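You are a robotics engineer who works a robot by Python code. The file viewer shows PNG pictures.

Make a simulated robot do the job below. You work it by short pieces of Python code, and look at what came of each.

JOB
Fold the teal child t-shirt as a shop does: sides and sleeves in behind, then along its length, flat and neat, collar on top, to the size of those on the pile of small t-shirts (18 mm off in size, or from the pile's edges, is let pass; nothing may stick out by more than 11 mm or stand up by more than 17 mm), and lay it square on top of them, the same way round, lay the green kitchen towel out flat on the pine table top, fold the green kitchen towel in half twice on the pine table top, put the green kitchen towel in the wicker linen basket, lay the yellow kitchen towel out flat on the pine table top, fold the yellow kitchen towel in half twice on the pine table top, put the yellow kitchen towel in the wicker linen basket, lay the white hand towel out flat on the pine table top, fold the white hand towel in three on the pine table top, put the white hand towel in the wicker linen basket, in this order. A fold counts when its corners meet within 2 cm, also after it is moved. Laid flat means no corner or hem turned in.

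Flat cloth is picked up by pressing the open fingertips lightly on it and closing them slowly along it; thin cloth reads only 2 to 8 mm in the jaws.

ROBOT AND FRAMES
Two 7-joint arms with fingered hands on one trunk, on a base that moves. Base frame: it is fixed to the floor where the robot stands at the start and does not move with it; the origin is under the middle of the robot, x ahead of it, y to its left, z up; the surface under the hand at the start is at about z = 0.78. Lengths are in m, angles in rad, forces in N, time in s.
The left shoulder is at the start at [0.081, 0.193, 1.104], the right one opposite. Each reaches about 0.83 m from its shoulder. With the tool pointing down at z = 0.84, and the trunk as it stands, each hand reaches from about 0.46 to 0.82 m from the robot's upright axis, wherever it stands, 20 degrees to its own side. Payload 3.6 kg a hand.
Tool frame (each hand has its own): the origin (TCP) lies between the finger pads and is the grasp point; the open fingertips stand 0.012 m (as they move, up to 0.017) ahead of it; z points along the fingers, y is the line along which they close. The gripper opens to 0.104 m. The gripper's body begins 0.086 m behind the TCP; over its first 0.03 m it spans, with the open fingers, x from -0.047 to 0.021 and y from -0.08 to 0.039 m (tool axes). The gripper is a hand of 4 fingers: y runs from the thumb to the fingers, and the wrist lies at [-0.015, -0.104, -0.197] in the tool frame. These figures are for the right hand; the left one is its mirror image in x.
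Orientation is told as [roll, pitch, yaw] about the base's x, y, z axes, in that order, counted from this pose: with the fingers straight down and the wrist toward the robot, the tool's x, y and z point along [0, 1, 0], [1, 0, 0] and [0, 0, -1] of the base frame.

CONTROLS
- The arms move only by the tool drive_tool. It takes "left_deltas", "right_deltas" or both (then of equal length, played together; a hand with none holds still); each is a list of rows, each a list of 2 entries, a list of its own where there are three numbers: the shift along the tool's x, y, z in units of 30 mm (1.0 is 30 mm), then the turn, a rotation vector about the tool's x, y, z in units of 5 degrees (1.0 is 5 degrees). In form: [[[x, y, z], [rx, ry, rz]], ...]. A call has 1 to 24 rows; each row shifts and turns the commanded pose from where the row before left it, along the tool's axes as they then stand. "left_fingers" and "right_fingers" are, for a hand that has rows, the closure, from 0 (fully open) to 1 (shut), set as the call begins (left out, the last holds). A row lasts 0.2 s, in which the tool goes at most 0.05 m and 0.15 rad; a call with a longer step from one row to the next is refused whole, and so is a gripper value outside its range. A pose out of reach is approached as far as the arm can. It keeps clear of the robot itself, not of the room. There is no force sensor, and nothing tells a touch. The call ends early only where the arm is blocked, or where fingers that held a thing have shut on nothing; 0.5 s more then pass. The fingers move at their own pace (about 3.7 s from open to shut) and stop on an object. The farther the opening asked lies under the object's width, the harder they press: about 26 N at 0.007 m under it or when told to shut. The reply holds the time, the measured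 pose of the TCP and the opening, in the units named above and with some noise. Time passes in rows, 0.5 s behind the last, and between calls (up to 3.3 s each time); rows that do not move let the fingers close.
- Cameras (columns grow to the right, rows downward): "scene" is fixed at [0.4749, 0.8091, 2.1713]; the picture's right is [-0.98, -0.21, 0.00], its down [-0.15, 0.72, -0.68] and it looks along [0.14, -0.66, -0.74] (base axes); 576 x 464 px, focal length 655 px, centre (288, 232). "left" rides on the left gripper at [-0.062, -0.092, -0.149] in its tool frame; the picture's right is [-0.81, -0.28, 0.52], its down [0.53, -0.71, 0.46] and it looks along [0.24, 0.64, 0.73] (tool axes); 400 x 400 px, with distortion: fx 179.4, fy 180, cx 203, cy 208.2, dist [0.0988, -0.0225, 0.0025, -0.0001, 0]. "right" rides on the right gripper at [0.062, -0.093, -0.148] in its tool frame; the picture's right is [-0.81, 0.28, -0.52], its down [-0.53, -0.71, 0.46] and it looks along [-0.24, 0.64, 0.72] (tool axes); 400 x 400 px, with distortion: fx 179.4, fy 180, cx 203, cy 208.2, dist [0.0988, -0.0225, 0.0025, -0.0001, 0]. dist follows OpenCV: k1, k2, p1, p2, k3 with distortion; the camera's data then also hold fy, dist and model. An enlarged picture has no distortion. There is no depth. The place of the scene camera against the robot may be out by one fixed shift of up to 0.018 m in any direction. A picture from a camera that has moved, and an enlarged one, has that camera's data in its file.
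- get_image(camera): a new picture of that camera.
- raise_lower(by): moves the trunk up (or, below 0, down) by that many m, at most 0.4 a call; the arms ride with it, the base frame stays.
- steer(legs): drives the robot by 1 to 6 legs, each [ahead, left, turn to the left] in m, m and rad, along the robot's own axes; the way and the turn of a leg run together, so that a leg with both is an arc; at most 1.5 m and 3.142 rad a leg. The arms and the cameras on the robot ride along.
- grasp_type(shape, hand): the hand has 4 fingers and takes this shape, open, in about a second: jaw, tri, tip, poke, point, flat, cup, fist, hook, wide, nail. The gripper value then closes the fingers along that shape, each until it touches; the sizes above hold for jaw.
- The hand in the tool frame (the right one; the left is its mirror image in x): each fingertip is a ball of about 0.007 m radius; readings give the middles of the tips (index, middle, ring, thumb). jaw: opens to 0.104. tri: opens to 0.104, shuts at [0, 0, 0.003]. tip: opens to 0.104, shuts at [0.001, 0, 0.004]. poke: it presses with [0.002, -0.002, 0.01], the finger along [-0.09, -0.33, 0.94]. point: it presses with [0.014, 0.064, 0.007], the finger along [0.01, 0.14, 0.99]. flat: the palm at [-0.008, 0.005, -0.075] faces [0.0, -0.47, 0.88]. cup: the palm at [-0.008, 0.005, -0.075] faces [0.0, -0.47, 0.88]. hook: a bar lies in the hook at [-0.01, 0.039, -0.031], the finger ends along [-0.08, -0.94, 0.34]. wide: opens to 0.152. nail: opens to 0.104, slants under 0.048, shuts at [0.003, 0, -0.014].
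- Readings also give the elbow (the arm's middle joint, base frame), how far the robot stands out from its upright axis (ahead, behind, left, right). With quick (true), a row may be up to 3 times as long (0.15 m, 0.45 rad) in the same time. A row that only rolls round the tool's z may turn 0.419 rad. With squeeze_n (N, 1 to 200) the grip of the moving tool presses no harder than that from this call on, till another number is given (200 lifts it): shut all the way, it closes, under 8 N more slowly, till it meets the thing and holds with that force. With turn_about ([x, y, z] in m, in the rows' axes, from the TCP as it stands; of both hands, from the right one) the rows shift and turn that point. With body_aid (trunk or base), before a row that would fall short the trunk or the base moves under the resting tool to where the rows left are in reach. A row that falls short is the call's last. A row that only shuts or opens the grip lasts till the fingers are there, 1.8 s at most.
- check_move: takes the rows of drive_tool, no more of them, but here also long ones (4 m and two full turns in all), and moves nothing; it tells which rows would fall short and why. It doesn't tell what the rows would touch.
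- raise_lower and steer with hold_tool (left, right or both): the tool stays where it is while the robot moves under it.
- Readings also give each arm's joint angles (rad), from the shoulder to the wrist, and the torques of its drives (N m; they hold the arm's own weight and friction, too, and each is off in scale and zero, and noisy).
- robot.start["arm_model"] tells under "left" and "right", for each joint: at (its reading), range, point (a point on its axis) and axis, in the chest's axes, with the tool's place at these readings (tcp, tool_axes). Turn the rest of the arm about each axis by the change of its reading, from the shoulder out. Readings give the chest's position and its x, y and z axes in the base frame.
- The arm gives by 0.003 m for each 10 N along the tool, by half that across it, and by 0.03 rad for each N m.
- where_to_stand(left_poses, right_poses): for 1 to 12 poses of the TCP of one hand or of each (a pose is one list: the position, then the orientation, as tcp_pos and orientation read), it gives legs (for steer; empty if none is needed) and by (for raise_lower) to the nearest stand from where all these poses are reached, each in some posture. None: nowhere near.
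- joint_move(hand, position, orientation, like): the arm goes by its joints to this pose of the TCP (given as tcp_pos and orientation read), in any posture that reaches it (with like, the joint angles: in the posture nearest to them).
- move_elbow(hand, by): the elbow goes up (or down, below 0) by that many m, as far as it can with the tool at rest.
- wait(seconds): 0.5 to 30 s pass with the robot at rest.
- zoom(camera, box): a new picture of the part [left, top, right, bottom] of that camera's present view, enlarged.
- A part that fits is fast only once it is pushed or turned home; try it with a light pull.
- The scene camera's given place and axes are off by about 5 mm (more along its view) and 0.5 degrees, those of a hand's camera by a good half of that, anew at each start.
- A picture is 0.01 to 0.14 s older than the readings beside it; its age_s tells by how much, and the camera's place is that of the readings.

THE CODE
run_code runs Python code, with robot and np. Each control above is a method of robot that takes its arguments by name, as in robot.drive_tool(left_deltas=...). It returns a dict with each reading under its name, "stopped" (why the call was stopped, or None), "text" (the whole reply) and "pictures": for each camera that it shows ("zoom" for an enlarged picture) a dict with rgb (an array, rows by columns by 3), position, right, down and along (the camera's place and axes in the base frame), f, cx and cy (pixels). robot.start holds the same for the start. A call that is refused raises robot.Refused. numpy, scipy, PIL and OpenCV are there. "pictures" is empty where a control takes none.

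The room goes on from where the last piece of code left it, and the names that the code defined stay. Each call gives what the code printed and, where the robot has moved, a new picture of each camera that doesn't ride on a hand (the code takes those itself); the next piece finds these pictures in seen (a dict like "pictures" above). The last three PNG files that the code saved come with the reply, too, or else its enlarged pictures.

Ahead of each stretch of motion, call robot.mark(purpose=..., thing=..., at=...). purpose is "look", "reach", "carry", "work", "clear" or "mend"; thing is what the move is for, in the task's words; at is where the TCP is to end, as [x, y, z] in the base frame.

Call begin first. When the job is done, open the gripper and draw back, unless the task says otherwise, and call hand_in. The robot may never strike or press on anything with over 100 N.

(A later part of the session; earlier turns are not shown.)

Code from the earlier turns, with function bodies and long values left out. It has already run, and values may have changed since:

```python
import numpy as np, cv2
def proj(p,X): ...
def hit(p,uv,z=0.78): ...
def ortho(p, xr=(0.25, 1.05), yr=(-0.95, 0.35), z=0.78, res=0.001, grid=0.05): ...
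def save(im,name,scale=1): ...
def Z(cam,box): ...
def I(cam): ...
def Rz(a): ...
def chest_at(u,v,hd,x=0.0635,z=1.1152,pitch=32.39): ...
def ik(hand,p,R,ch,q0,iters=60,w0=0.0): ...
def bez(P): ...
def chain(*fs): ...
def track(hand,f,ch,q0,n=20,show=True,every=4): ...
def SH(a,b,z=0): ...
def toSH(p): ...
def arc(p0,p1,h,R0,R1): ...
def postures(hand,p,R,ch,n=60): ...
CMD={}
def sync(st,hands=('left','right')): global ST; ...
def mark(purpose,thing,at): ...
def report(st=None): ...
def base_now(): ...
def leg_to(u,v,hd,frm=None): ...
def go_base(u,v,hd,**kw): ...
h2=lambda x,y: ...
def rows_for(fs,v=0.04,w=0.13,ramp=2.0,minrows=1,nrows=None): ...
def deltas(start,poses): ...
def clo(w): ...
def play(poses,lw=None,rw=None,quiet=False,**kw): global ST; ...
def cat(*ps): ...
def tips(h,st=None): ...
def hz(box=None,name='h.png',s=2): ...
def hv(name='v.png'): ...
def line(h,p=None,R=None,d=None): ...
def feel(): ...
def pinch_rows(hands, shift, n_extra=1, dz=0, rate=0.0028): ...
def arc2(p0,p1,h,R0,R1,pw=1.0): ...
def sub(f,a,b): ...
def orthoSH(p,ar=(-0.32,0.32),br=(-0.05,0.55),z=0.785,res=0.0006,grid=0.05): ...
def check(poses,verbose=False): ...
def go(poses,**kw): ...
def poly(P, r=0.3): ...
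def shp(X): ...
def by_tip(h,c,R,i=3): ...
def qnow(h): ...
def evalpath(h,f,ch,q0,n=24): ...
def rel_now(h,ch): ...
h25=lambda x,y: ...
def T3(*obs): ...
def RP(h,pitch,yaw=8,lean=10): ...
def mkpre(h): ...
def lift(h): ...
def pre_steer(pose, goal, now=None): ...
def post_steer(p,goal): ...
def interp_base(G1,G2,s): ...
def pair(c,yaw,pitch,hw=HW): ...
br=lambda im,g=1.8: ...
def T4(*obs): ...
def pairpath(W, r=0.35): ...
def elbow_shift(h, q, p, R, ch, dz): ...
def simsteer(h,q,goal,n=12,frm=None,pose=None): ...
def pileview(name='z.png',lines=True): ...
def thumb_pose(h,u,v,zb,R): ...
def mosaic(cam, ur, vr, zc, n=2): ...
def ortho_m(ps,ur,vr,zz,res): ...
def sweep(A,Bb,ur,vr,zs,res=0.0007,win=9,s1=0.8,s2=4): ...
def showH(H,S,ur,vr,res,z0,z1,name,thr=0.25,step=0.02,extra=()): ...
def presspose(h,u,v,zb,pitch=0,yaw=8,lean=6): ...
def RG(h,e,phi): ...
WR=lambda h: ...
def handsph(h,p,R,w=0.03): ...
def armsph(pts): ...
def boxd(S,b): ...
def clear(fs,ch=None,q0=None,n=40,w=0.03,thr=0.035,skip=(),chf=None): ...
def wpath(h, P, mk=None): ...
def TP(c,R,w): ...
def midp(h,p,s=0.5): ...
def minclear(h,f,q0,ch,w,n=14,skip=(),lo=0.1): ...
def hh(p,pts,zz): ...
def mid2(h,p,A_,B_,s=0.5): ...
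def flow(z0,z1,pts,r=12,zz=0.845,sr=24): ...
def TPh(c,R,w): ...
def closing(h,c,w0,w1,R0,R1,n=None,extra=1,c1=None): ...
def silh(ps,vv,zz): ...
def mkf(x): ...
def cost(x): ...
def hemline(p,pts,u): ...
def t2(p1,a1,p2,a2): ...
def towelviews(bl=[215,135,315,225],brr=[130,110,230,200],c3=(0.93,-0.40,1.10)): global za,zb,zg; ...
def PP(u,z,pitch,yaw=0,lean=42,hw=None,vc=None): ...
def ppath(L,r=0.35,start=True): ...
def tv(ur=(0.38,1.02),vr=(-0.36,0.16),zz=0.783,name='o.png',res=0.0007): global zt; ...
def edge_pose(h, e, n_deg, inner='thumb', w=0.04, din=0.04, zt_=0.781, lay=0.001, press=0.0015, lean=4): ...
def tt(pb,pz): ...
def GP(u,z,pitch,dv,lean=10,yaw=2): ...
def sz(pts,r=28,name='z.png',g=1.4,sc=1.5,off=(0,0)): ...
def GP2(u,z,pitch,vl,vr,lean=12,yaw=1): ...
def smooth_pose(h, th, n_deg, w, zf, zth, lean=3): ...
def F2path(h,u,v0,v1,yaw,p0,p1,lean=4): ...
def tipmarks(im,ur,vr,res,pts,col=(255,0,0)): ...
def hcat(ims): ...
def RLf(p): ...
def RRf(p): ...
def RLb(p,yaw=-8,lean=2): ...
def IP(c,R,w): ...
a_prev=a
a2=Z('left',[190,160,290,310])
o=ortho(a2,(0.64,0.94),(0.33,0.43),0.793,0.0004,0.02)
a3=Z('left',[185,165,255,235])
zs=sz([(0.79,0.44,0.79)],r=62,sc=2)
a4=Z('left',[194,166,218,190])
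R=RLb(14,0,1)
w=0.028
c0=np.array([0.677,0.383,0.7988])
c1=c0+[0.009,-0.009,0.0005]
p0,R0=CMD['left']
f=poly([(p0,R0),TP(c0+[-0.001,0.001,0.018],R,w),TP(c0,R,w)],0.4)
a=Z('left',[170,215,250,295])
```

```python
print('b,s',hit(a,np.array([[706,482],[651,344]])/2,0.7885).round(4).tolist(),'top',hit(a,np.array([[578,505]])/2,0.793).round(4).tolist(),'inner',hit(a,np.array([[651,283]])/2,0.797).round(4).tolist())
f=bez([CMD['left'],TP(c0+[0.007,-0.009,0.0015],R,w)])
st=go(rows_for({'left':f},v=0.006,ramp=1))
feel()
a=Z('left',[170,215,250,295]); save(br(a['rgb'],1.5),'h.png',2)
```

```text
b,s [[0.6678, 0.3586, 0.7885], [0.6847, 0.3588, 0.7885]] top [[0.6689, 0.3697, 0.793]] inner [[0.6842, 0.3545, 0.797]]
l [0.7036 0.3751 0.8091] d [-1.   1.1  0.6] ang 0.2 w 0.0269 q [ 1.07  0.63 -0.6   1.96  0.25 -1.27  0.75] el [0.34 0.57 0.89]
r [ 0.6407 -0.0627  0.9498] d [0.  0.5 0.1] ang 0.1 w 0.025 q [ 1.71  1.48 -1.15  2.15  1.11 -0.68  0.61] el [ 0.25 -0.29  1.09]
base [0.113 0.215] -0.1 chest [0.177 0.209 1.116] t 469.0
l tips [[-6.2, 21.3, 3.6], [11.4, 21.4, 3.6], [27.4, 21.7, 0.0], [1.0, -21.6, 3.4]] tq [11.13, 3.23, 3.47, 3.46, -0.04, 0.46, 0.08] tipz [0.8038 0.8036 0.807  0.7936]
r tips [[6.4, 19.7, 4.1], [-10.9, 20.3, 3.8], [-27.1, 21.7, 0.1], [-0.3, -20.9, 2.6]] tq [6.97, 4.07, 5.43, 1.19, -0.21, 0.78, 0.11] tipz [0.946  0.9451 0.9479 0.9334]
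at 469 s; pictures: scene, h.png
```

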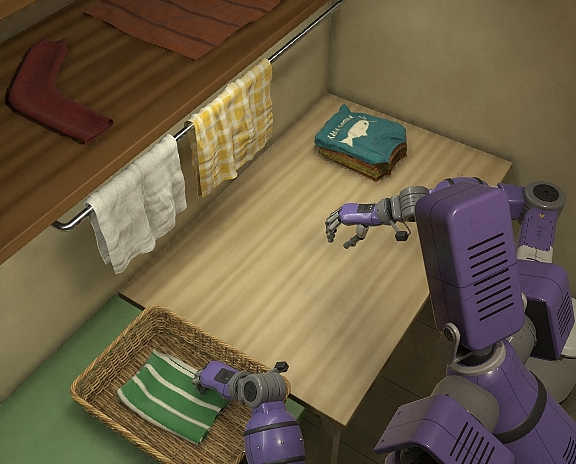

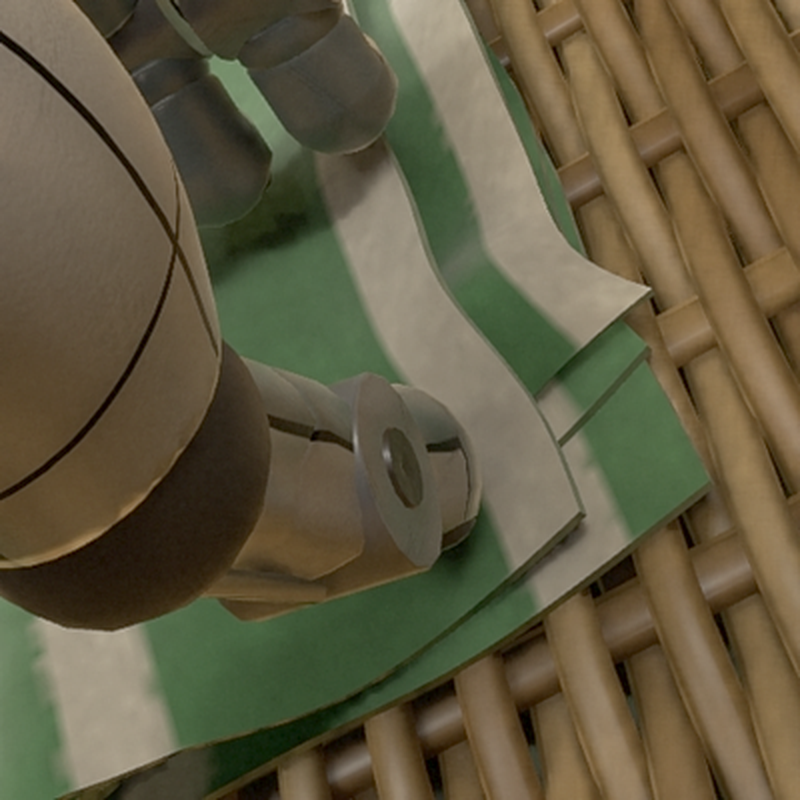

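```python
print('b,s',hit(a,np.array([[710,483],[651,351]])/2,0.7885).round(4).tolist(),'top',hit(a,np.array([[585,513]])/2,0.793).round(4).tolist())
for z in (0.793,0.797,0.802): print('inner',z,hit(a,np.array([[652,290],[485,250],[575,255]])/2,z).round(4).tolist())
R1=RLb(12,0,1); w=0.027
cn=np.array([0.685,0.375,0.8005]); cp=np.array([0.696,0.354,0.799])
f=poly([CMD['left'],TP(cn+[0,0,0.016],R1,w),TP(cp+[0.004,0,0.02],R1,w),TP(cp,R1,w)],0.4)
print(clear({'left':f},w=w,thr=0.03,skip=('green','table')))
```

```text
b,s [[0.6761, 0.3505, 0.7885], [0.6926, 0.3513, 0.7885]] top [[0.6764, 0.3615, 0.793]]
inner 0.793 [[0.6955, 0.3478, 0.793], [0.7117, 0.3634, 0.793], [0.7046, 0.3541, 0.793]]
inner 0.797 [[0.6921, 0.3468, 0.797], [0.7078, 0.362, 0.797], [0.7009, 0.3529, 0.797]]
inner 0.802 [[0.6878, 0.3456, 0.802], [0.703, 0.3603, 0.802], [0.6963, 0.3515, 0.802]]
left err 0.0 margin 0.55 (0.2, 4) q [ 1.13  0.55 -0.64  1.88  0.25 -1.31  0.74] el [0.36 0.55 0.89] | bskR 0.015@1.00#6, bskN 0.018@1.00#14
{'left': array([ 1.13135083,  0.55255207, -0.64133196,  1.88475243,  0.25092983,
       -1.31079911,  0.74347789])}
at 469 s; pictures: none, as the robot has not moved
```

```python
cp=np.array([0.697,0.3535,0.7985])
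f=poly([CMD['left'],TP(cn+[0,0,0.016],R1,w),TP(cp+[0.005,0.001,0.02],R1,w),TP(cp,R1,w)],0.4)
mark('mend','green kitchen towel',TP(cp,R1,w)[0])
st=go(rows_for({'left':f},v=0.014))
feel()
a=Z('left',[170,215,250,295]); save(br(a['rgb'],1.5),'h.png',2)
```

```text
l [0.7163 0.3535 0.8072] d [-1.1 -0.1  1.3] ang 0.2 w 0.0269 q [ 1.14  0.56 -0.65  1.89  0.26 -1.31  0.75] el [0.36 0.55 0.89]
r [ 0.6406 -0.0628  0.95  ] d [-0.1  0.5  0.3] ang 0.1 w 0.025 q [ 1.71  1.48 -1.15  2.16  1.12 -0.68  0.61] el [ 0.25 -0.29  1.09]
base [0.113 0.215] -0.1 chest [0.177 0.209 1.116] t 470.5
l tips [[-6.2, 21.3, 3.6], [11.4, 21.4, 3.6], [27.4, 21.7, 0.0], [0.2, -22.3, 3.5]] tq [11.7, 3.63, 3.84, 3.81, -0.06, 0.3, 0.09] tipz [0.8013 0.801  0.8043 0.7921]
r tips [[6.4, 19.7, 4.1], [-10.9, 20.3, 3.8], [-27.1, 21.7, 0.1], [-0.3, -20.9, 2.6]] tq [6.85, 4.37, 5.38, 1.01, -0.24, 0.82, 0.11] tipz [0.9462 0.9453 0.9481 0.9336]
at 471 s; pictures: scene, h.png
```

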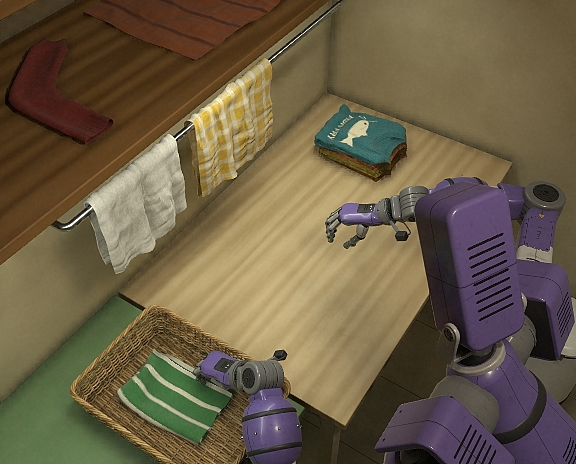

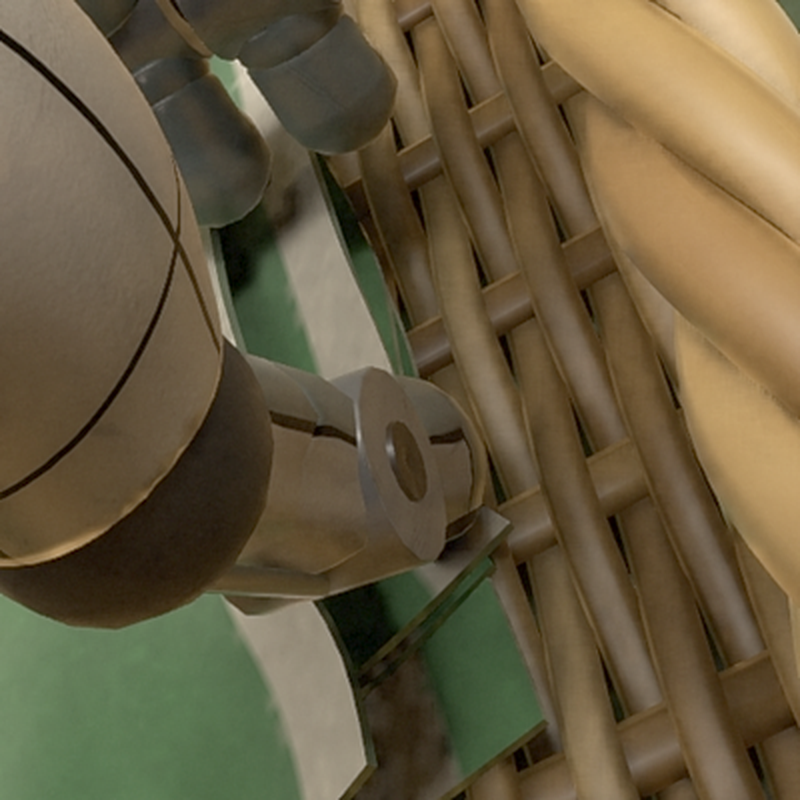

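```python
def ltips(w): 
    t=w/2+0.0075
    return np.array([[-0.006,t,0.0035],[0.0113,t,0.0037],[0.0275,t+0.0003,0.0],[0,-t-0.0005,0.0028]])
def pinpose(c,w,zring,yaw=0,lean=18):
    best=None
    for pt in np.arange(-10,15,0.1):
        R=RLb(pt,yaw,lean); tp=ltips(w)@R.T; tp=tp-tp[3]+c
        e=abs(tp[2,2]-0.007-zring)
        if best is None or e<best[0]: best=(e,pt,R,tp)
    return best[2],best[3],best[1]
cp=np.array([0.700,0.355,0.7980])
Rp,tp,pt=pinpose(cp,0.08,0.7945,yaw=1); print(pt,tp.round(4).tolist())
mark('mend','green kitchen towel',TP(cp,Rp,0.08)[0])
c_up=cp+[0,0,0.014]
Rn=CMD['left'][1]
rows=[TP(np.array([0.697,0.3535,0.805]),Rn,0.027),TP(np.array([0.698,0.354,0.812]),Rn,0.027)]
print(clear({'left':bez([TP(c_up,Rp,0.08),TP(cp,Rp,0.08)])},w=0.08,thr=0.03,skip=('green','table')))
st=go({'left':rows},quiet=True)
rows=closing('left',c_up,0.027,0.08,Rn,Rp,extra=0)
rows+= [TP(cp+[0,0,dz],Rp,0.08) for dz in (0.008,0.003,0.0)]
st=go({'left':rows},lw=0.08)
feel()
a=Z('left',[150,150,310,310]); save(br(a['rgb'],1.5),'h.png',2)
zs=sz([(0.79,0.40,0.79)],r=50,sc=1.5)
```

```text
5.599999999999945 [[0.795, 0.3507, 0.8085], [0.7953, 0.3671, 0.803], [0.7954, 0.3837, 0.8015], [0.7, 0.355, 0.798]]
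left err 0.0 margin 0.84 (0.0, 6) q [ 1.18  0.56 -0.53  1.66  0.63 -1.14  0.65] el [0.37 0.55 0.9 ] | bskR 0.024@0.00#0, bskN 0.007@1.00#14
{'left': array([ 1.18448714,  0.55662614, -0.52967981,  1.65723699,  0.62903045,
       -1.13627631,  0.64993672])}
l [0.7478 0.3576 0.8116] d [0.3 0.8 6.1] ang 0.6 w 0.0811 q [ 1.18  0.55 -0.51  1.66  0.62 -1.15  0.64] el [0.38 0.55 0.9 ]
r [ 0.6394 -0.0635  0.9502] d [-1.3 -0.2  0.5] ang 0.0 w 0.025 q [ 1.71  1.48 -1.15  2.15  1.11 -0.68  0.61] el [ 0.25 -0.29  1.09]
base [0.113 0.215] -0.1 chest [0.176 0.209 1.116] t 474.3
l tips [[-6.3, 46.1, 3.8], [11.0, 47.5, 4.3], [27.8, 48.2, 1.1], [-0.2, -47.6, 2.8]] tq [2.52, 0.01, -0.24, 0.81, 0.37, 0.87, 0.06] tipz [0.8079 0.8023 0.8002 0.7969]
r tips [[6.4, 19.7, 4.1], [-10.9, 20.3, 3.8], [-27.1, 21.7, 0.1], [-0.3, -20.9, 2.6]] tq [6.59, 3.62, 5.43, 1.05, -0.22, 0.84, 0.12] tipz [0.9464 0.9455 0.9483 0.9338]
at 474 s; pictures: scene, h.png, z.png
```

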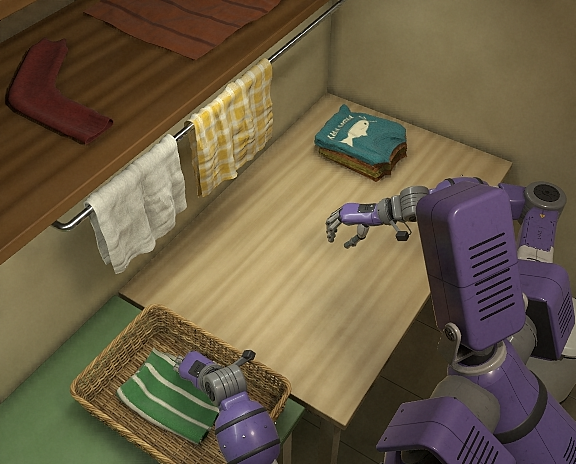

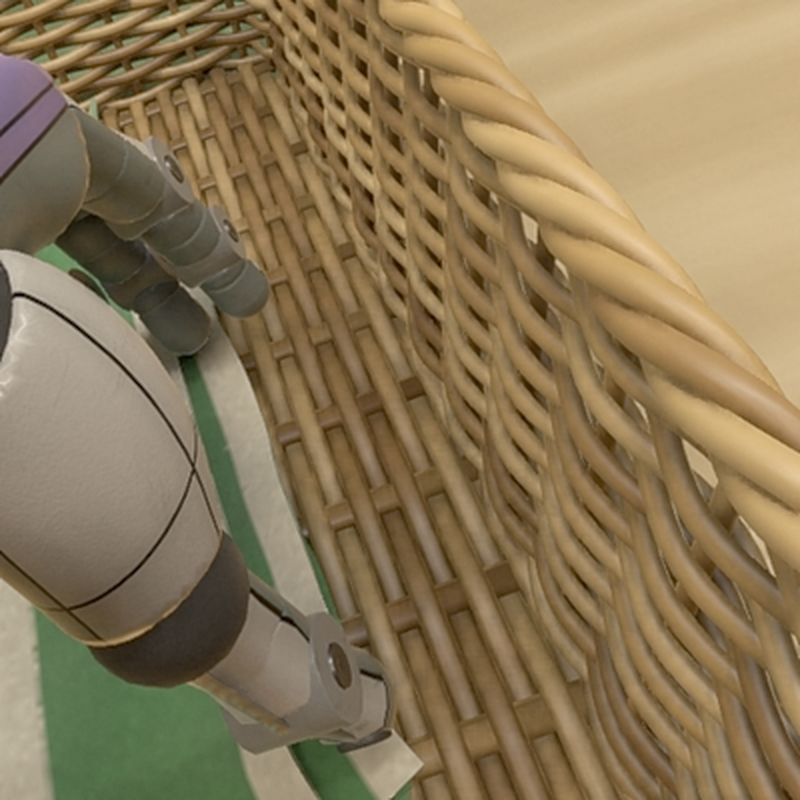

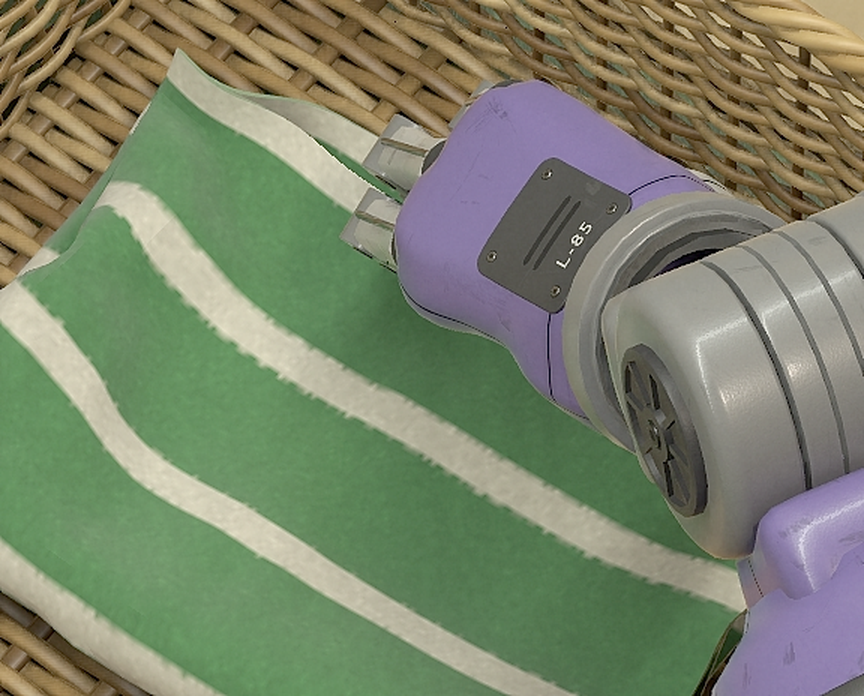

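```python
mark('mend','green kitchen towel',CMD['left'][0]+[0,0,0.022])
st=go(rows_for({'left':line('left',d=[0,0,0.022])},v=0.012,ramp=0))
feel()
zs=sz([(0.58,0.42,0.88)],r=70,sc=1.8)
```

```text
l [0.7463 0.3572 0.8266] d [-1.2  0.5 -0.9] ang 0.1 w 0.0811 q [ 1.2   0.55 -0.5   1.69  0.64 -1.2   0.65] el [0.38 0.55 0.9 ]
r [ 0.6409 -0.0627  0.9499] d [0.2 0.6 0.2] ang 0.1 w 0.025 q [ 1.72  1.48 -1.15  2.16  1.12 -0.68  0.61] el [ 0.25 -0.29  1.09]
base [0.113 0.215] -0.1 chest [0.177 0.209 1.116] t 475.1
l tips [[-6.3, 46.1, 3.8], [11.0, 47.5, 4.3], [27.8, 48.2, 1.1], [-0.2, -47.6, 2.8]] tq [14.37, 3.32, 4.32, 4.28, 0.18, 0.81, 0.04] tipz [0.8224 0.8167 0.8146 0.8124]
r tips [[6.4, 19.7, 4.1], [-10.9, 20.3, 3.8], [-27.1, 21.7, 0.1], [-0.3, -20.9, 2.6]] tq [6.71, 4.28, 5.4, 1.07, -0.24, 0.82, 0.13] tipz [0.9461 0.9452 0.948  0.9335]
at 475 s; pictures: scene, z.png
```

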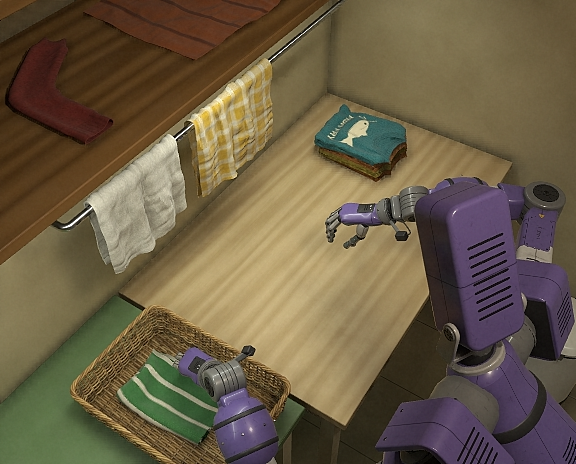

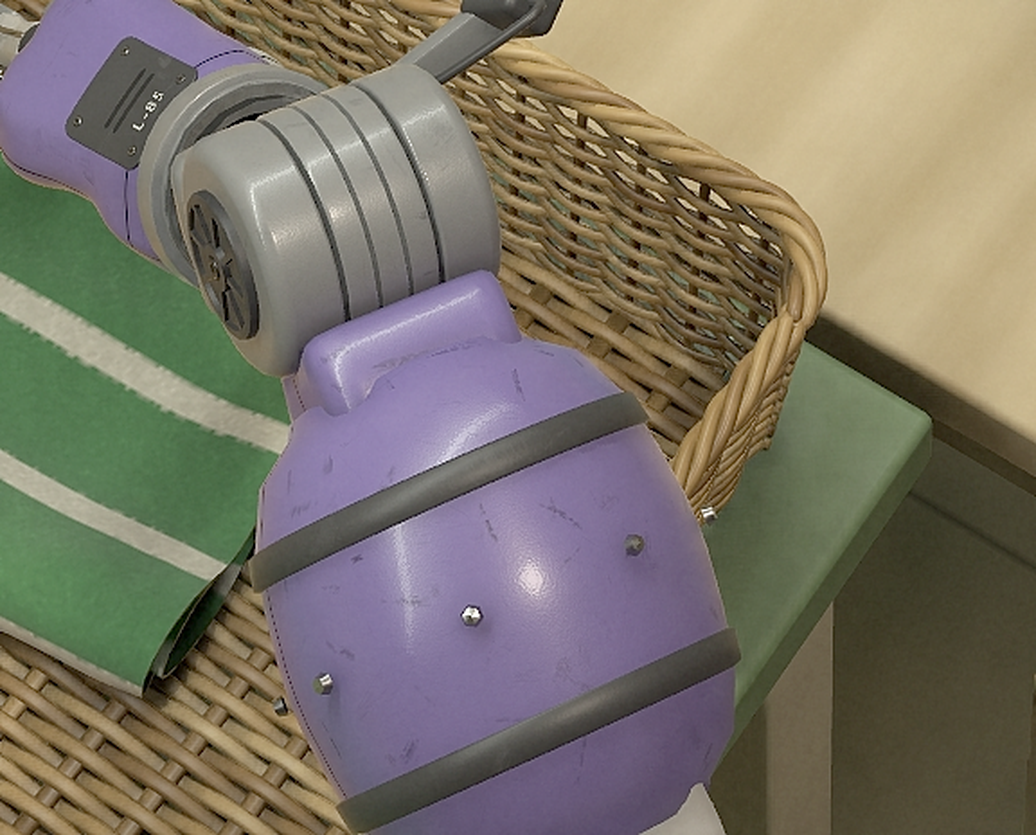

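```python
st=robot.move_elbow(hand='left',by=0.09); sync(st); report()
print(clear({'left':bez([CMD['left'],TP(cp,Rp,0.08)])},w=0.08,thr=0.06,skip=('green','table')))
```

```text
l [0.746  0.3569 0.8261] d [0. 0. 0.] ang 0.0 w 0.0811 q [ 1.56  0.82 -1.12  1.69  0.8  -0.92  1.01] el [0.4  0.61 0.99]
r [ 0.6408 -0.0628  0.9498] d [0. 0. 0.] ang 0.0 w 0.025 q [ 1.71  1.48 -1.15  2.15  1.11 -0.68  0.61] el [ 0.25 -0.29  1.09]
base [0.113 0.215] -0.1 chest [0.177 0.21  1.117] t 476.3
left err 0.0 margin 0.82 (0.0, 4) q [ 1.53  0.81 -1.13  1.66  0.77 -0.87  1.01] el [0.4  0.61 0.98] | bskR 0.024@1.00#0, bskN 0.037@1.00#14
{'left': array([ 1.5312459 ,  0.80855688, -1.12679338,  1.65648039,  0.77402686,
       -0.87441768,  1.00908649])}
at 476 s; pictures: scene
```

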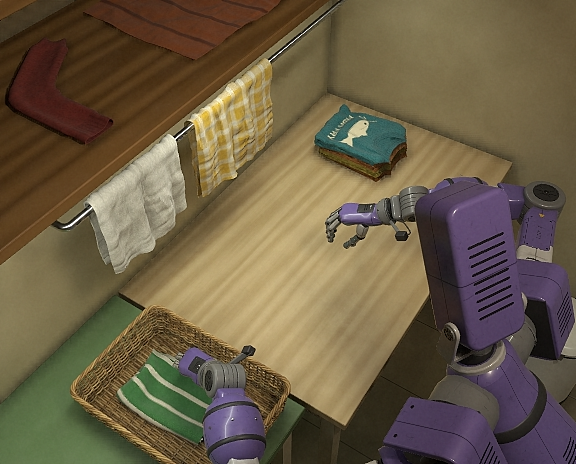

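```python
def armsph(pts):
    sh,el,wr=pts[1],pts[3],pts[5]
    return np.array([[*(wr+(el-wr)*k),r] for k,r in((0.35,0.074),(0.6,0.068),(1,0.07))]+[[*(el+(sh-el)*k),0.06] for k in(0.35,0.7)])
mark('mend','green kitchen towel',TP(cp,Rp,0.081)[0])
st=go(rows_for({'left':bez([CMD['left'],TP(cp,Rp,0.081)])},v=0.01))
feel()
a=Z('left',[150,180,310,340]); save(br(a['rgb'],1.5),'h.png',2)
zs=sz([(0.79,0.40,0.79)],r=50,sc=1.5)
```

```text
l [0.748  0.3572 0.8066] d [0.  0.5 1. ] ang 0.2 w 0.0811 q [ 1.53  0.8  -1.12  1.65  0.78 -0.88  1.  ] el [0.4  0.61 0.98]
r [ 0.6407 -0.0627  0.9499] d [-0.1  0.1  0.1] ang 0.1 w 0.025 q [ 1.71  1.48 -1.15  2.15  1.11 -0.68  0.61] el [ 0.25 -0.29  1.09]
base [0.113 0.215] -0.1 chest [0.177 0.209 1.117] t 477.7
l tips [[-6.3, 46.1, 3.8], [11.0, 47.5, 4.3], [27.8, 48.2, 1.1], [-0.2, -47.6, 2.8]] tq [13.84, 3.0, 5.56, 2.16, -0.14, 0.47, 0.06] tipz [0.8023 0.7966 0.7945 0.7925]
r tips [[6.4, 19.7, 4.1], [-10.9, 20.3, 3.8], [-27.1, 21.7, 0.1], [-0.3, -20.9, 2.6]] tq [6.77, 4.2, 5.46, 1.07, -0.2, 0.79, 0.11] tipz [0.9461 0.9452 0.948  0.9335]
at 478 s; pictures: scene, h.png, z.png
```

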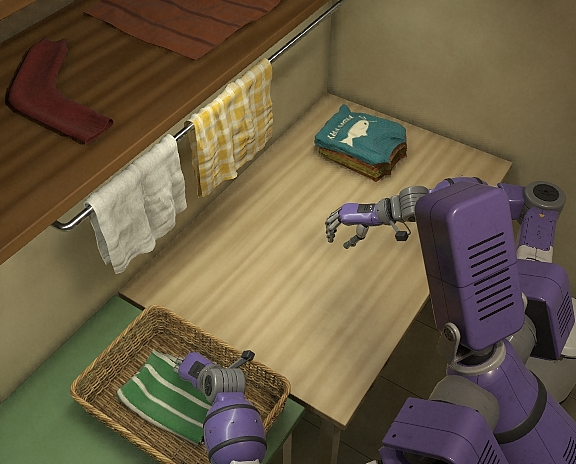

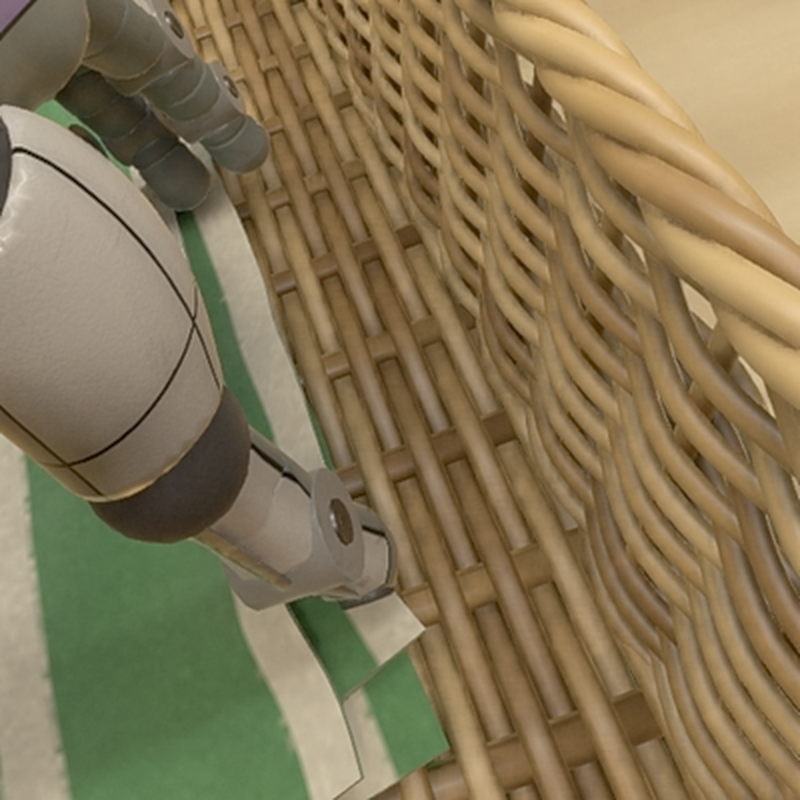

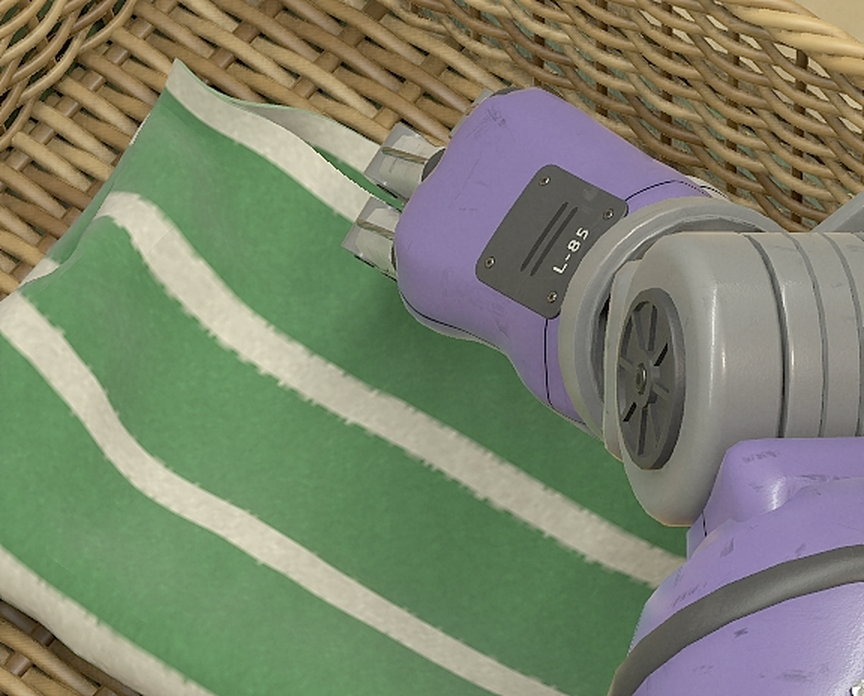

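```python
cp2=cp+[0,0,-0.0028]
Rp2,tp,pt=pinpose(cp2,0.081,0.7925,yaw=1); print(pt)
st=go({'left':[TP(cp2,Rp2,0.081)]})
feel()
a=Z('left',[200,260,290,350]); save(br(a['rgb'],1.5),'h.png',2)
```

```text
5.999999999999943
l [0.7481 0.3574 0.8062] d [0.2 0.6 3.1] ang 0.3 w 0.0788 q [ 1.52  0.81 -1.12  1.66  0.78 -0.87  1.  ] el [0.4  0.61 0.98]
r [ 0.6406 -0.0628  0.9498] d [-0.2  0.   0. ] ang 0.1 w 0.025 q [ 1.71  1.48 -1.15  2.15  1.11 -0.68  0.61] el [ 0.25 -0.29  1.09]
base [0.113 0.215] -0.1 chest [0.177 0.209 1.117] t 478.4
l tips [[-6.3, 46.1, 3.8], [11.0, 47.5, 4.3], [27.8, 48.2, 1.1], [-0.1, -49.1, 3.7]] tq [12.49, 2.75, 4.65, 1.98, -0.01, 0.41, -0.03] tipz [0.8022 0.7965 0.7944 0.7908]
r tips [[6.4, 19.7, 4.1], [-10.9, 20.3, 3.8], [-27.1, 21.7, 0.1], [-0.3, -20.9, 2.6]] tq [6.87, 4.0, 5.44, 1.17, -0.18, 0.79, 0.1] tipz [0.946  0.9451 0.9479 0.9334]
at 478 s; pictures: scene, h.png
```

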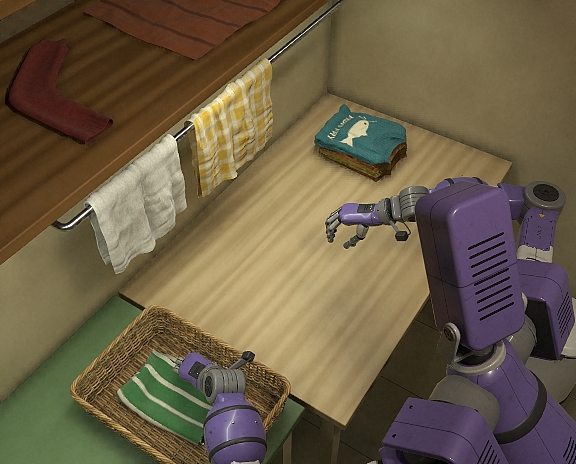

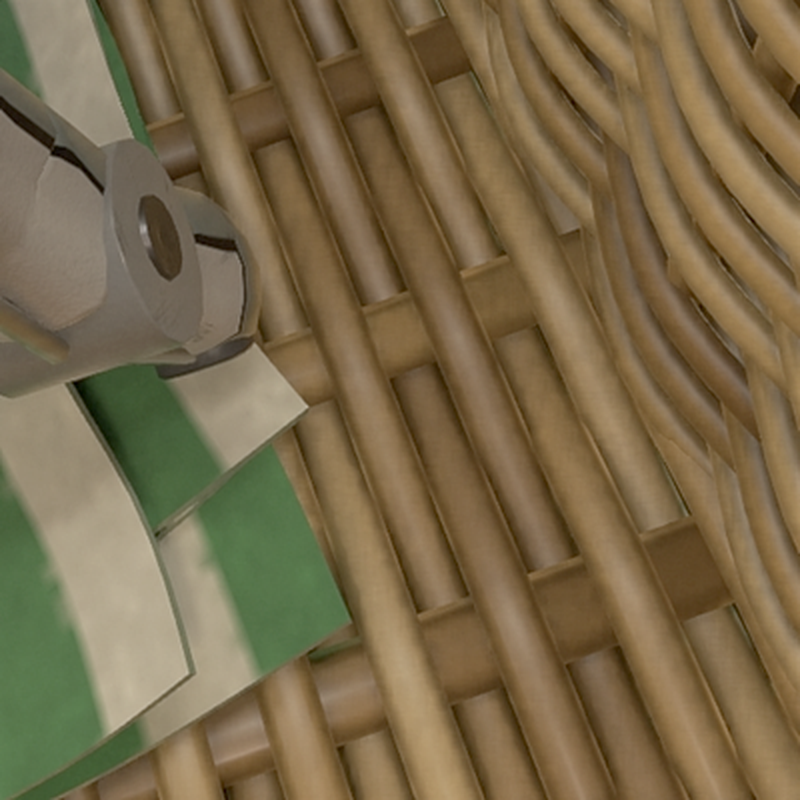

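```python
print('before: b',hit(a,np.array([[353,620]])/2,0.7885).round(4).tolist(),'inner',hit(a,np.array([[308,406]])/2,0.794).round(4).tolist(),'top',hit(a,np.array([[194,673]])/2,0.80).round(4).tolist())
Rp3,tp,pt=pinpose(cp2+[0,0,0.0005],0.093,0.7915,yaw=0); print(pt)
rows=closing('left',cp2+[0,0,0.0005],0.081,0.093,Rp2,Rp3,extra=0)
st=go({'left':rows},lw=0.093)
feel()
a=Z('left',[200,260,290,350]); save(br(a['rgb'],1.5),'h.png',2)
zs=sz([(0.79,0.40,0.79)],r=50,sc=1.5)
```

```text
before: b [[0.6739, 0.3503, 0.7885]] inner [[0.6895, 0.3477, 0.794]] top [[0.6719, 0.3634, 0.8]]
4.4999999999999485
l [0.7542 0.3558 0.8052] d [ 0.3 -0.1  2.4] ang 0.4 w 0.0952 q [ 1.55  0.78 -1.12  1.6   0.84 -0.87  0.94] el [0.4  0.6  0.98]
r [ 0.6407 -0.0628  0.9498] d [-0.1 -0.   0. ] ang 0.1 w 0.025 q [ 1.71  1.48 -1.15  2.15  1.11 -0.68  0.61] el [ 0.25 -0.29  1.09]
base [0.113 0.215] -0.1 chest [0.177 0.209 1.117] t 479.5
l tips [[-5.8, 53.8, 4.0], [10.3, 54.2, 3.4], [28.1, 53.4, 0.9], [0.4, -57.6, 2.3]] tq [13.42, 3.02, 5.16, 2.37, -0.05, 0.39, 0.01] tipz [0.8005 0.796  0.7928 0.7914]
r tips [[6.4, 19.7, 4.1], [-10.9, 20.3, 3.8], [-27.1, 21.7, 0.1], [-0.3, -20.9, 2.6]] tq [6.83, 4.01, 5.48, 1.11, -0.19, 0.79, 0.11] tipz [0.946  0.9451 0.9479 0.9334]
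at 479 s; pictures: scene, h.png, z.png
```

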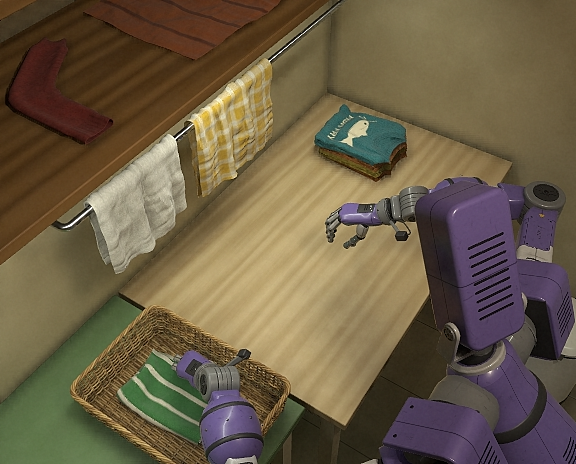

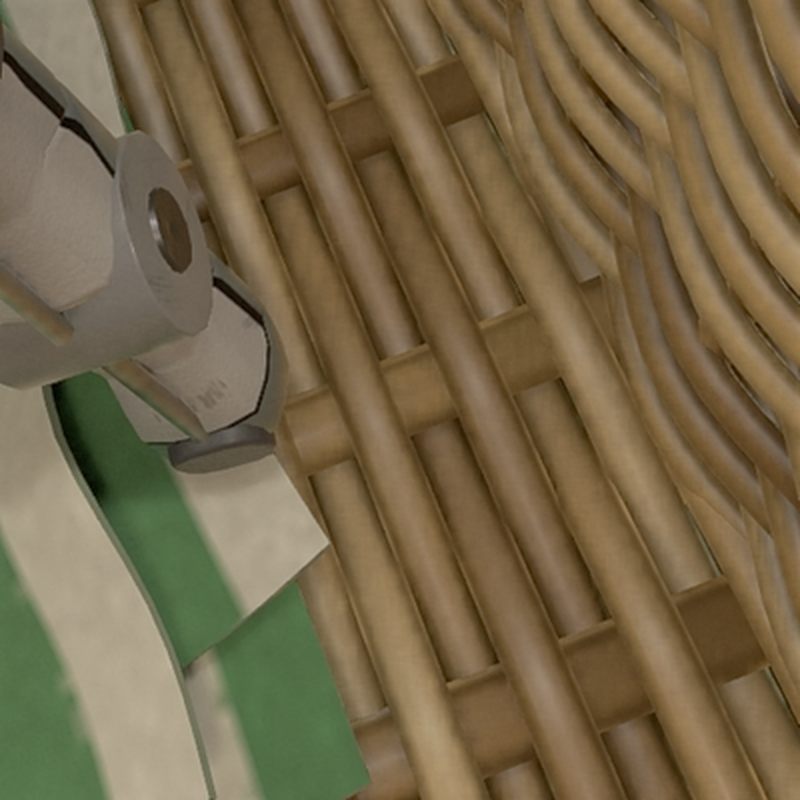

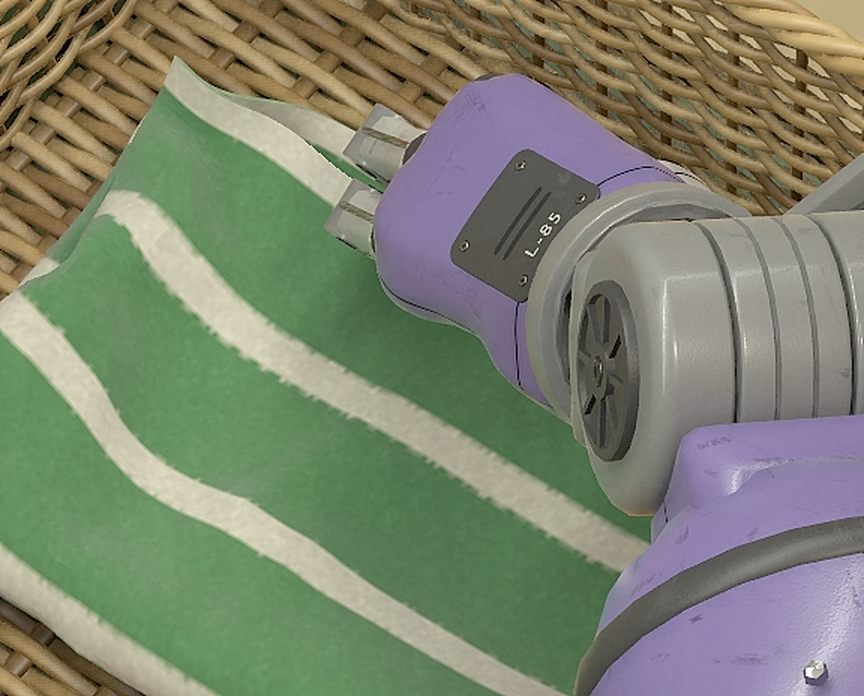

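```python
a=Z('left',[205,285,285,365]); save(br(a['rgb'],1.5),'h.png',2)
a5=Z('left',[170,180,240,250]); save(br(a5['rgb'],1.5),'h2.png',2)
```

```text
at 479 s; pictures: h.png, h2.png
```

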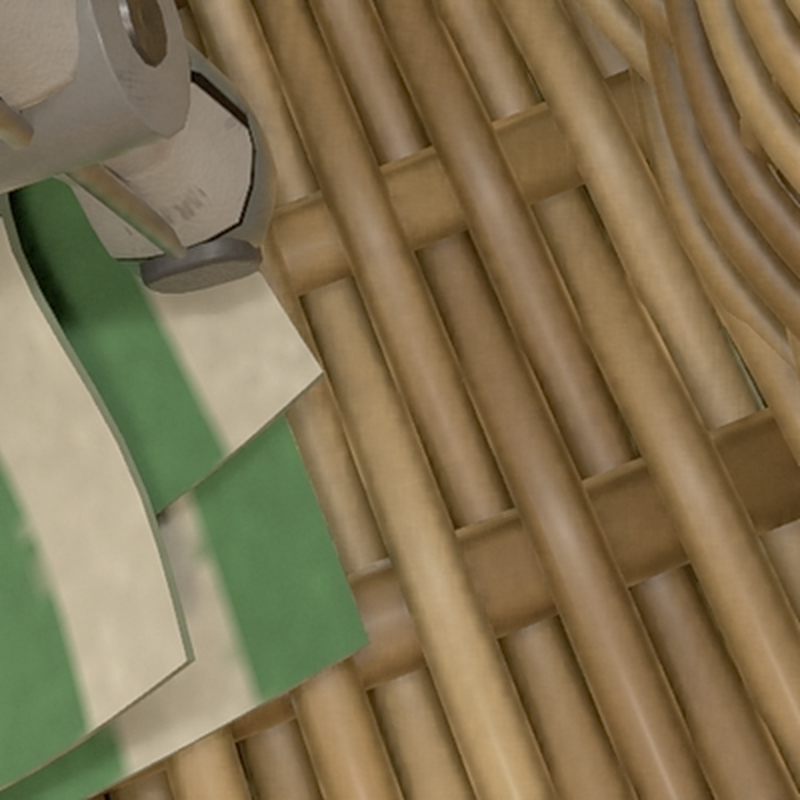

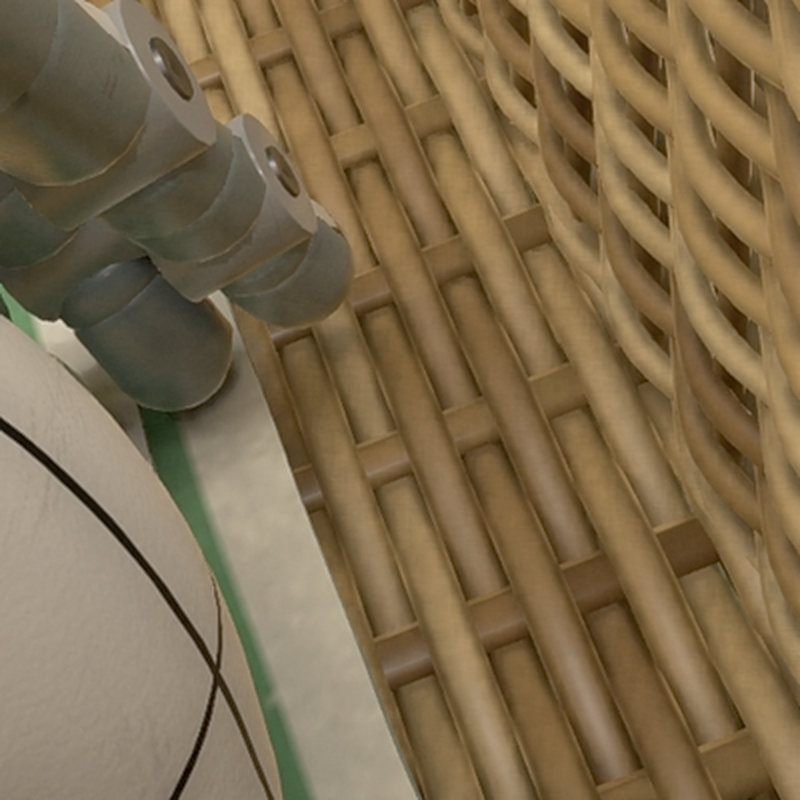

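```python
print('after: b',hit(a,np.array([[369,644]])/2,0.7885).round(4).tolist(),'inner',hit(a,np.array([[322,374]])/2,0.794).round(4).tolist(),'top',hit(a,np.array([[193,659]])/2,0.80).round(4).tolist(),hit(a,np.array([[193,659]])/2,0.795).round(4).tolist())
```

```text
after: b [[0.6687, 0.3537, 0.7885]] inner [[0.6845, 0.35, 0.794]] top [[0.6701, 0.3649, 0.8]] [[0.6708, 0.3656, 0.795]]
at 479 s; pictures: none, as the robot has not moved
```

```python
c3=cp2+[0,0,0.0008]
Rp4,tp,pt=pinpose(c3,0.093,0.7890,yaw=0); print(pt)
st=go({'left':[TP(c3,Rp4,0.093)]},quiet=True); feel()
Rp5,tp,pt=pinpose(c3,0.104,0.7890,yaw=0); print(pt)
rows=closing('left',c3,0.093,0.104,Rp4,Rp5,extra=0)
st=go({'left':rows},lw=0.104)
feel()
a=Z('left',[205,295,285,375]); save(br(a['rgb'],1.5),'h.png',2)
zs=sz([(0.79,0.40,0.79)],r=50,sc=1.5)
```

```text
3.0999999999999535
l tips [[-5.5, 47.9, 4.5], [10.7, 50.6, 3.9], [26.4, 49.0, 0.0], [-0.7, -46.6, 3.3]] tq [13.01, 3.17, 4.78, 2.27, -0.01, 0.36, 0.06] tipz [0.7981 0.7938 0.7926 0.7927]
r tips [[6.4, 19.7, 4.1], [-10.9, 20.3, 3.8], [-27.1, 21.7, 0.1], [-0.3, -20.9, 2.6]] tq [6.92, 4.01, 5.43, 1.1, -0.2, 0.79, 0.09] tipz [0.9461 0.9452 0.948  0.9335]
2.7999999999999545
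l [0.7592 0.3561 0.8034] d [-0.4  0.2  1.6] ang 0.3 w 0.0975 q [ 1.57  0.76 -1.13  1.56  0.88 -0.88  0.9 ] el [0.41 0.6  0.99]
r [ 0.6406 -0.0628  0.9498] d [-0.2  0.   0. ] ang 0.1 w 0.025 q [ 1.71  1.48 -1.15  2.15  1.11 -0.68  0.61] el [ 0.25 -0.29  1.09]
base [0.113 0.215] -0.1 chest [0.177 0.209 1.117] t 481.1
l tips [[-5.9, 57.3, 3.9], [10.7, 59.4, 4.3], [27.0, 61.5, -0.5], [-1.7, -60.9, 1.0]] tq [14.01, 3.8, 5.63, 1.83, 0.05, 0.59, 0.05] tipz [0.7975 0.7921 0.7917 0.7928]
r tips [[6.4, 19.7, 4.1], [-10.9, 20.3, 3.8], [-27.1, 21.7, 0.1], [-0.3, -20.9, 2.6]] tq [6.97, 4.08, 5.48, 1.17, -0.18, 0.78, 0.11] tipz [0.946  0.9451 0.9479 0.9334]
at 481 s; pictures: scene, h.png, z.png
```

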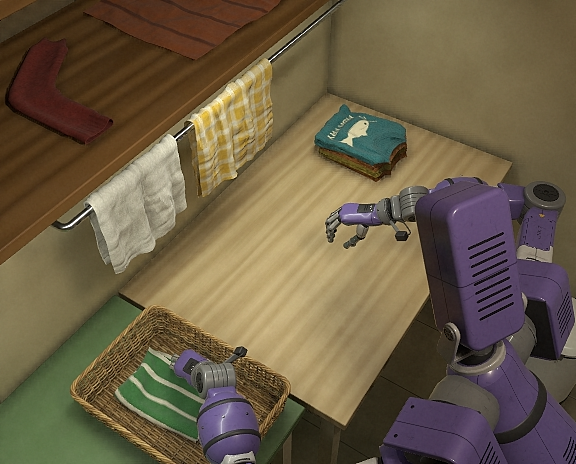

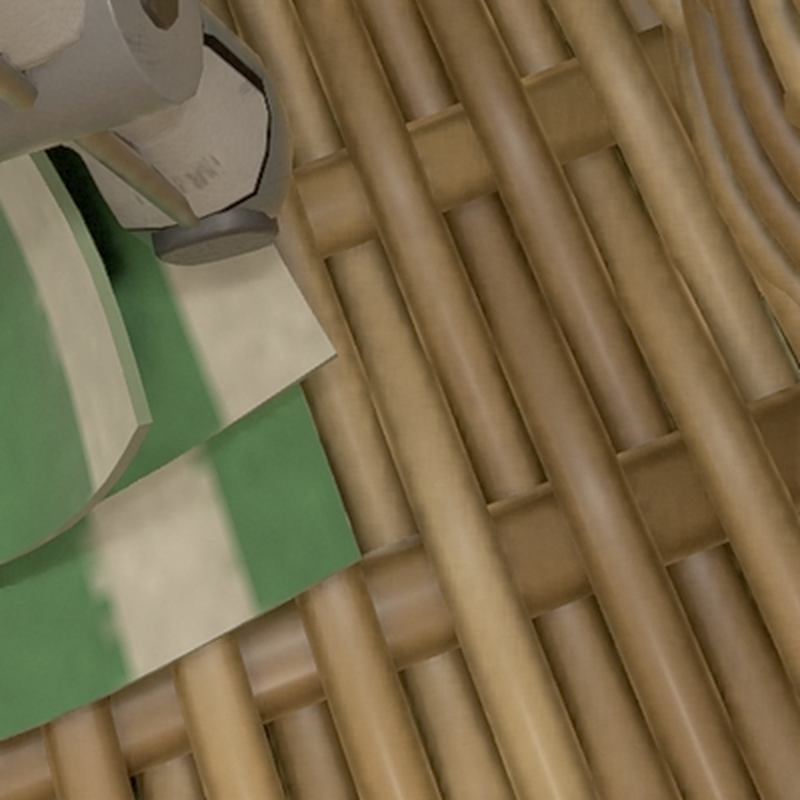

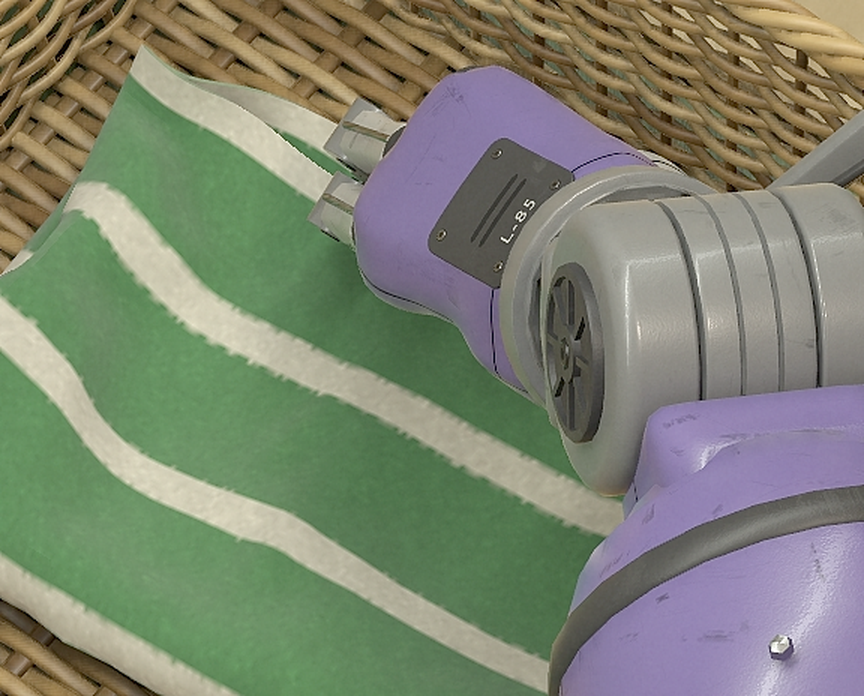

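```python
print('after: b',hit(a,np.array([[361,558]])/2,0.7885).round(4).tolist(),'inner',hit(a,np.array([[336,353]])/2,0.794).round(4).tolist(),'top',hit(a,np.array([[150,422]])/2,0.805).round(4).tolist(),hit(a,np.array([[150,422]])/2,0.795).round(4).tolist())
a_hold=a
mark('clear','green kitchen towel',(0.77,0.365,0.86))
p0,R0=CMD['left']
f=poly([(p0,R0),(p0+[0,-0.002,0.018],R0),(np.array([0.765,0.36,0.86]),RLb(6,0,10))],0.4)
print(clear({'left':f},w=0.1,thr=0.03,skip=('green','table')))
st=go(rows_for({'left':f},v=0.02))
c=proj(I('left'),[(0.685,0.36,0.79)])[0]; print(c)
a=Z('left',[int(c[0]-30),int(c[1]-30),int(c[0]+30),int(c[1]+30)]); save(br(a['rgb'],1.5),'h.png',2)
zs=sz([(0.69,0.37,0.79),(0.9,0.37,0.79)],r=28)
```

```text
after: b [[0.6731, 0.3548, 0.7885]] inner [[0.6845, 0.3512, 0.794]] top [[0.683, 0.3646, 0.805]] [[0.6846, 0.366, 0.795]]
left err 0.0 margin 0.87 (1.0, 4) q [ 1.68  0.76 -1.14  1.65  0.79 -1.08  0.94] el [0.42 0.6  1.01] | bskR 0.021@0.40#0, bskN 0.022@0.00#14
{'left': array([ 1.68341403,  0.75738456, -1.13646335,  1.64555591,  0.79304321,
       -1.07689556,  0.94135384])}
l [0.7651 0.3605 0.8607] d [0.1 0.5 0.7] ang 0.3 w 0.0971 q [ 1.69  0.76 -1.15  1.65  0.8  -1.08  0.94] el [0.42 0.6  1.01]
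r [ 0.6408 -0.0628  0.9498] d [0. 0. 0.] ang 0.1 w 0.025 q [ 1.71  1.48 -1.15  2.15  1.11 -0.68  0.61] el [ 0.25 -0.29  1.09]
base [0.113 0.215] -0.1 chest [0.177 0.209 1.117] t 483.1
[254.14725282 349.55684845]
at 486 s; pictures: scene, h.png, z.png
```

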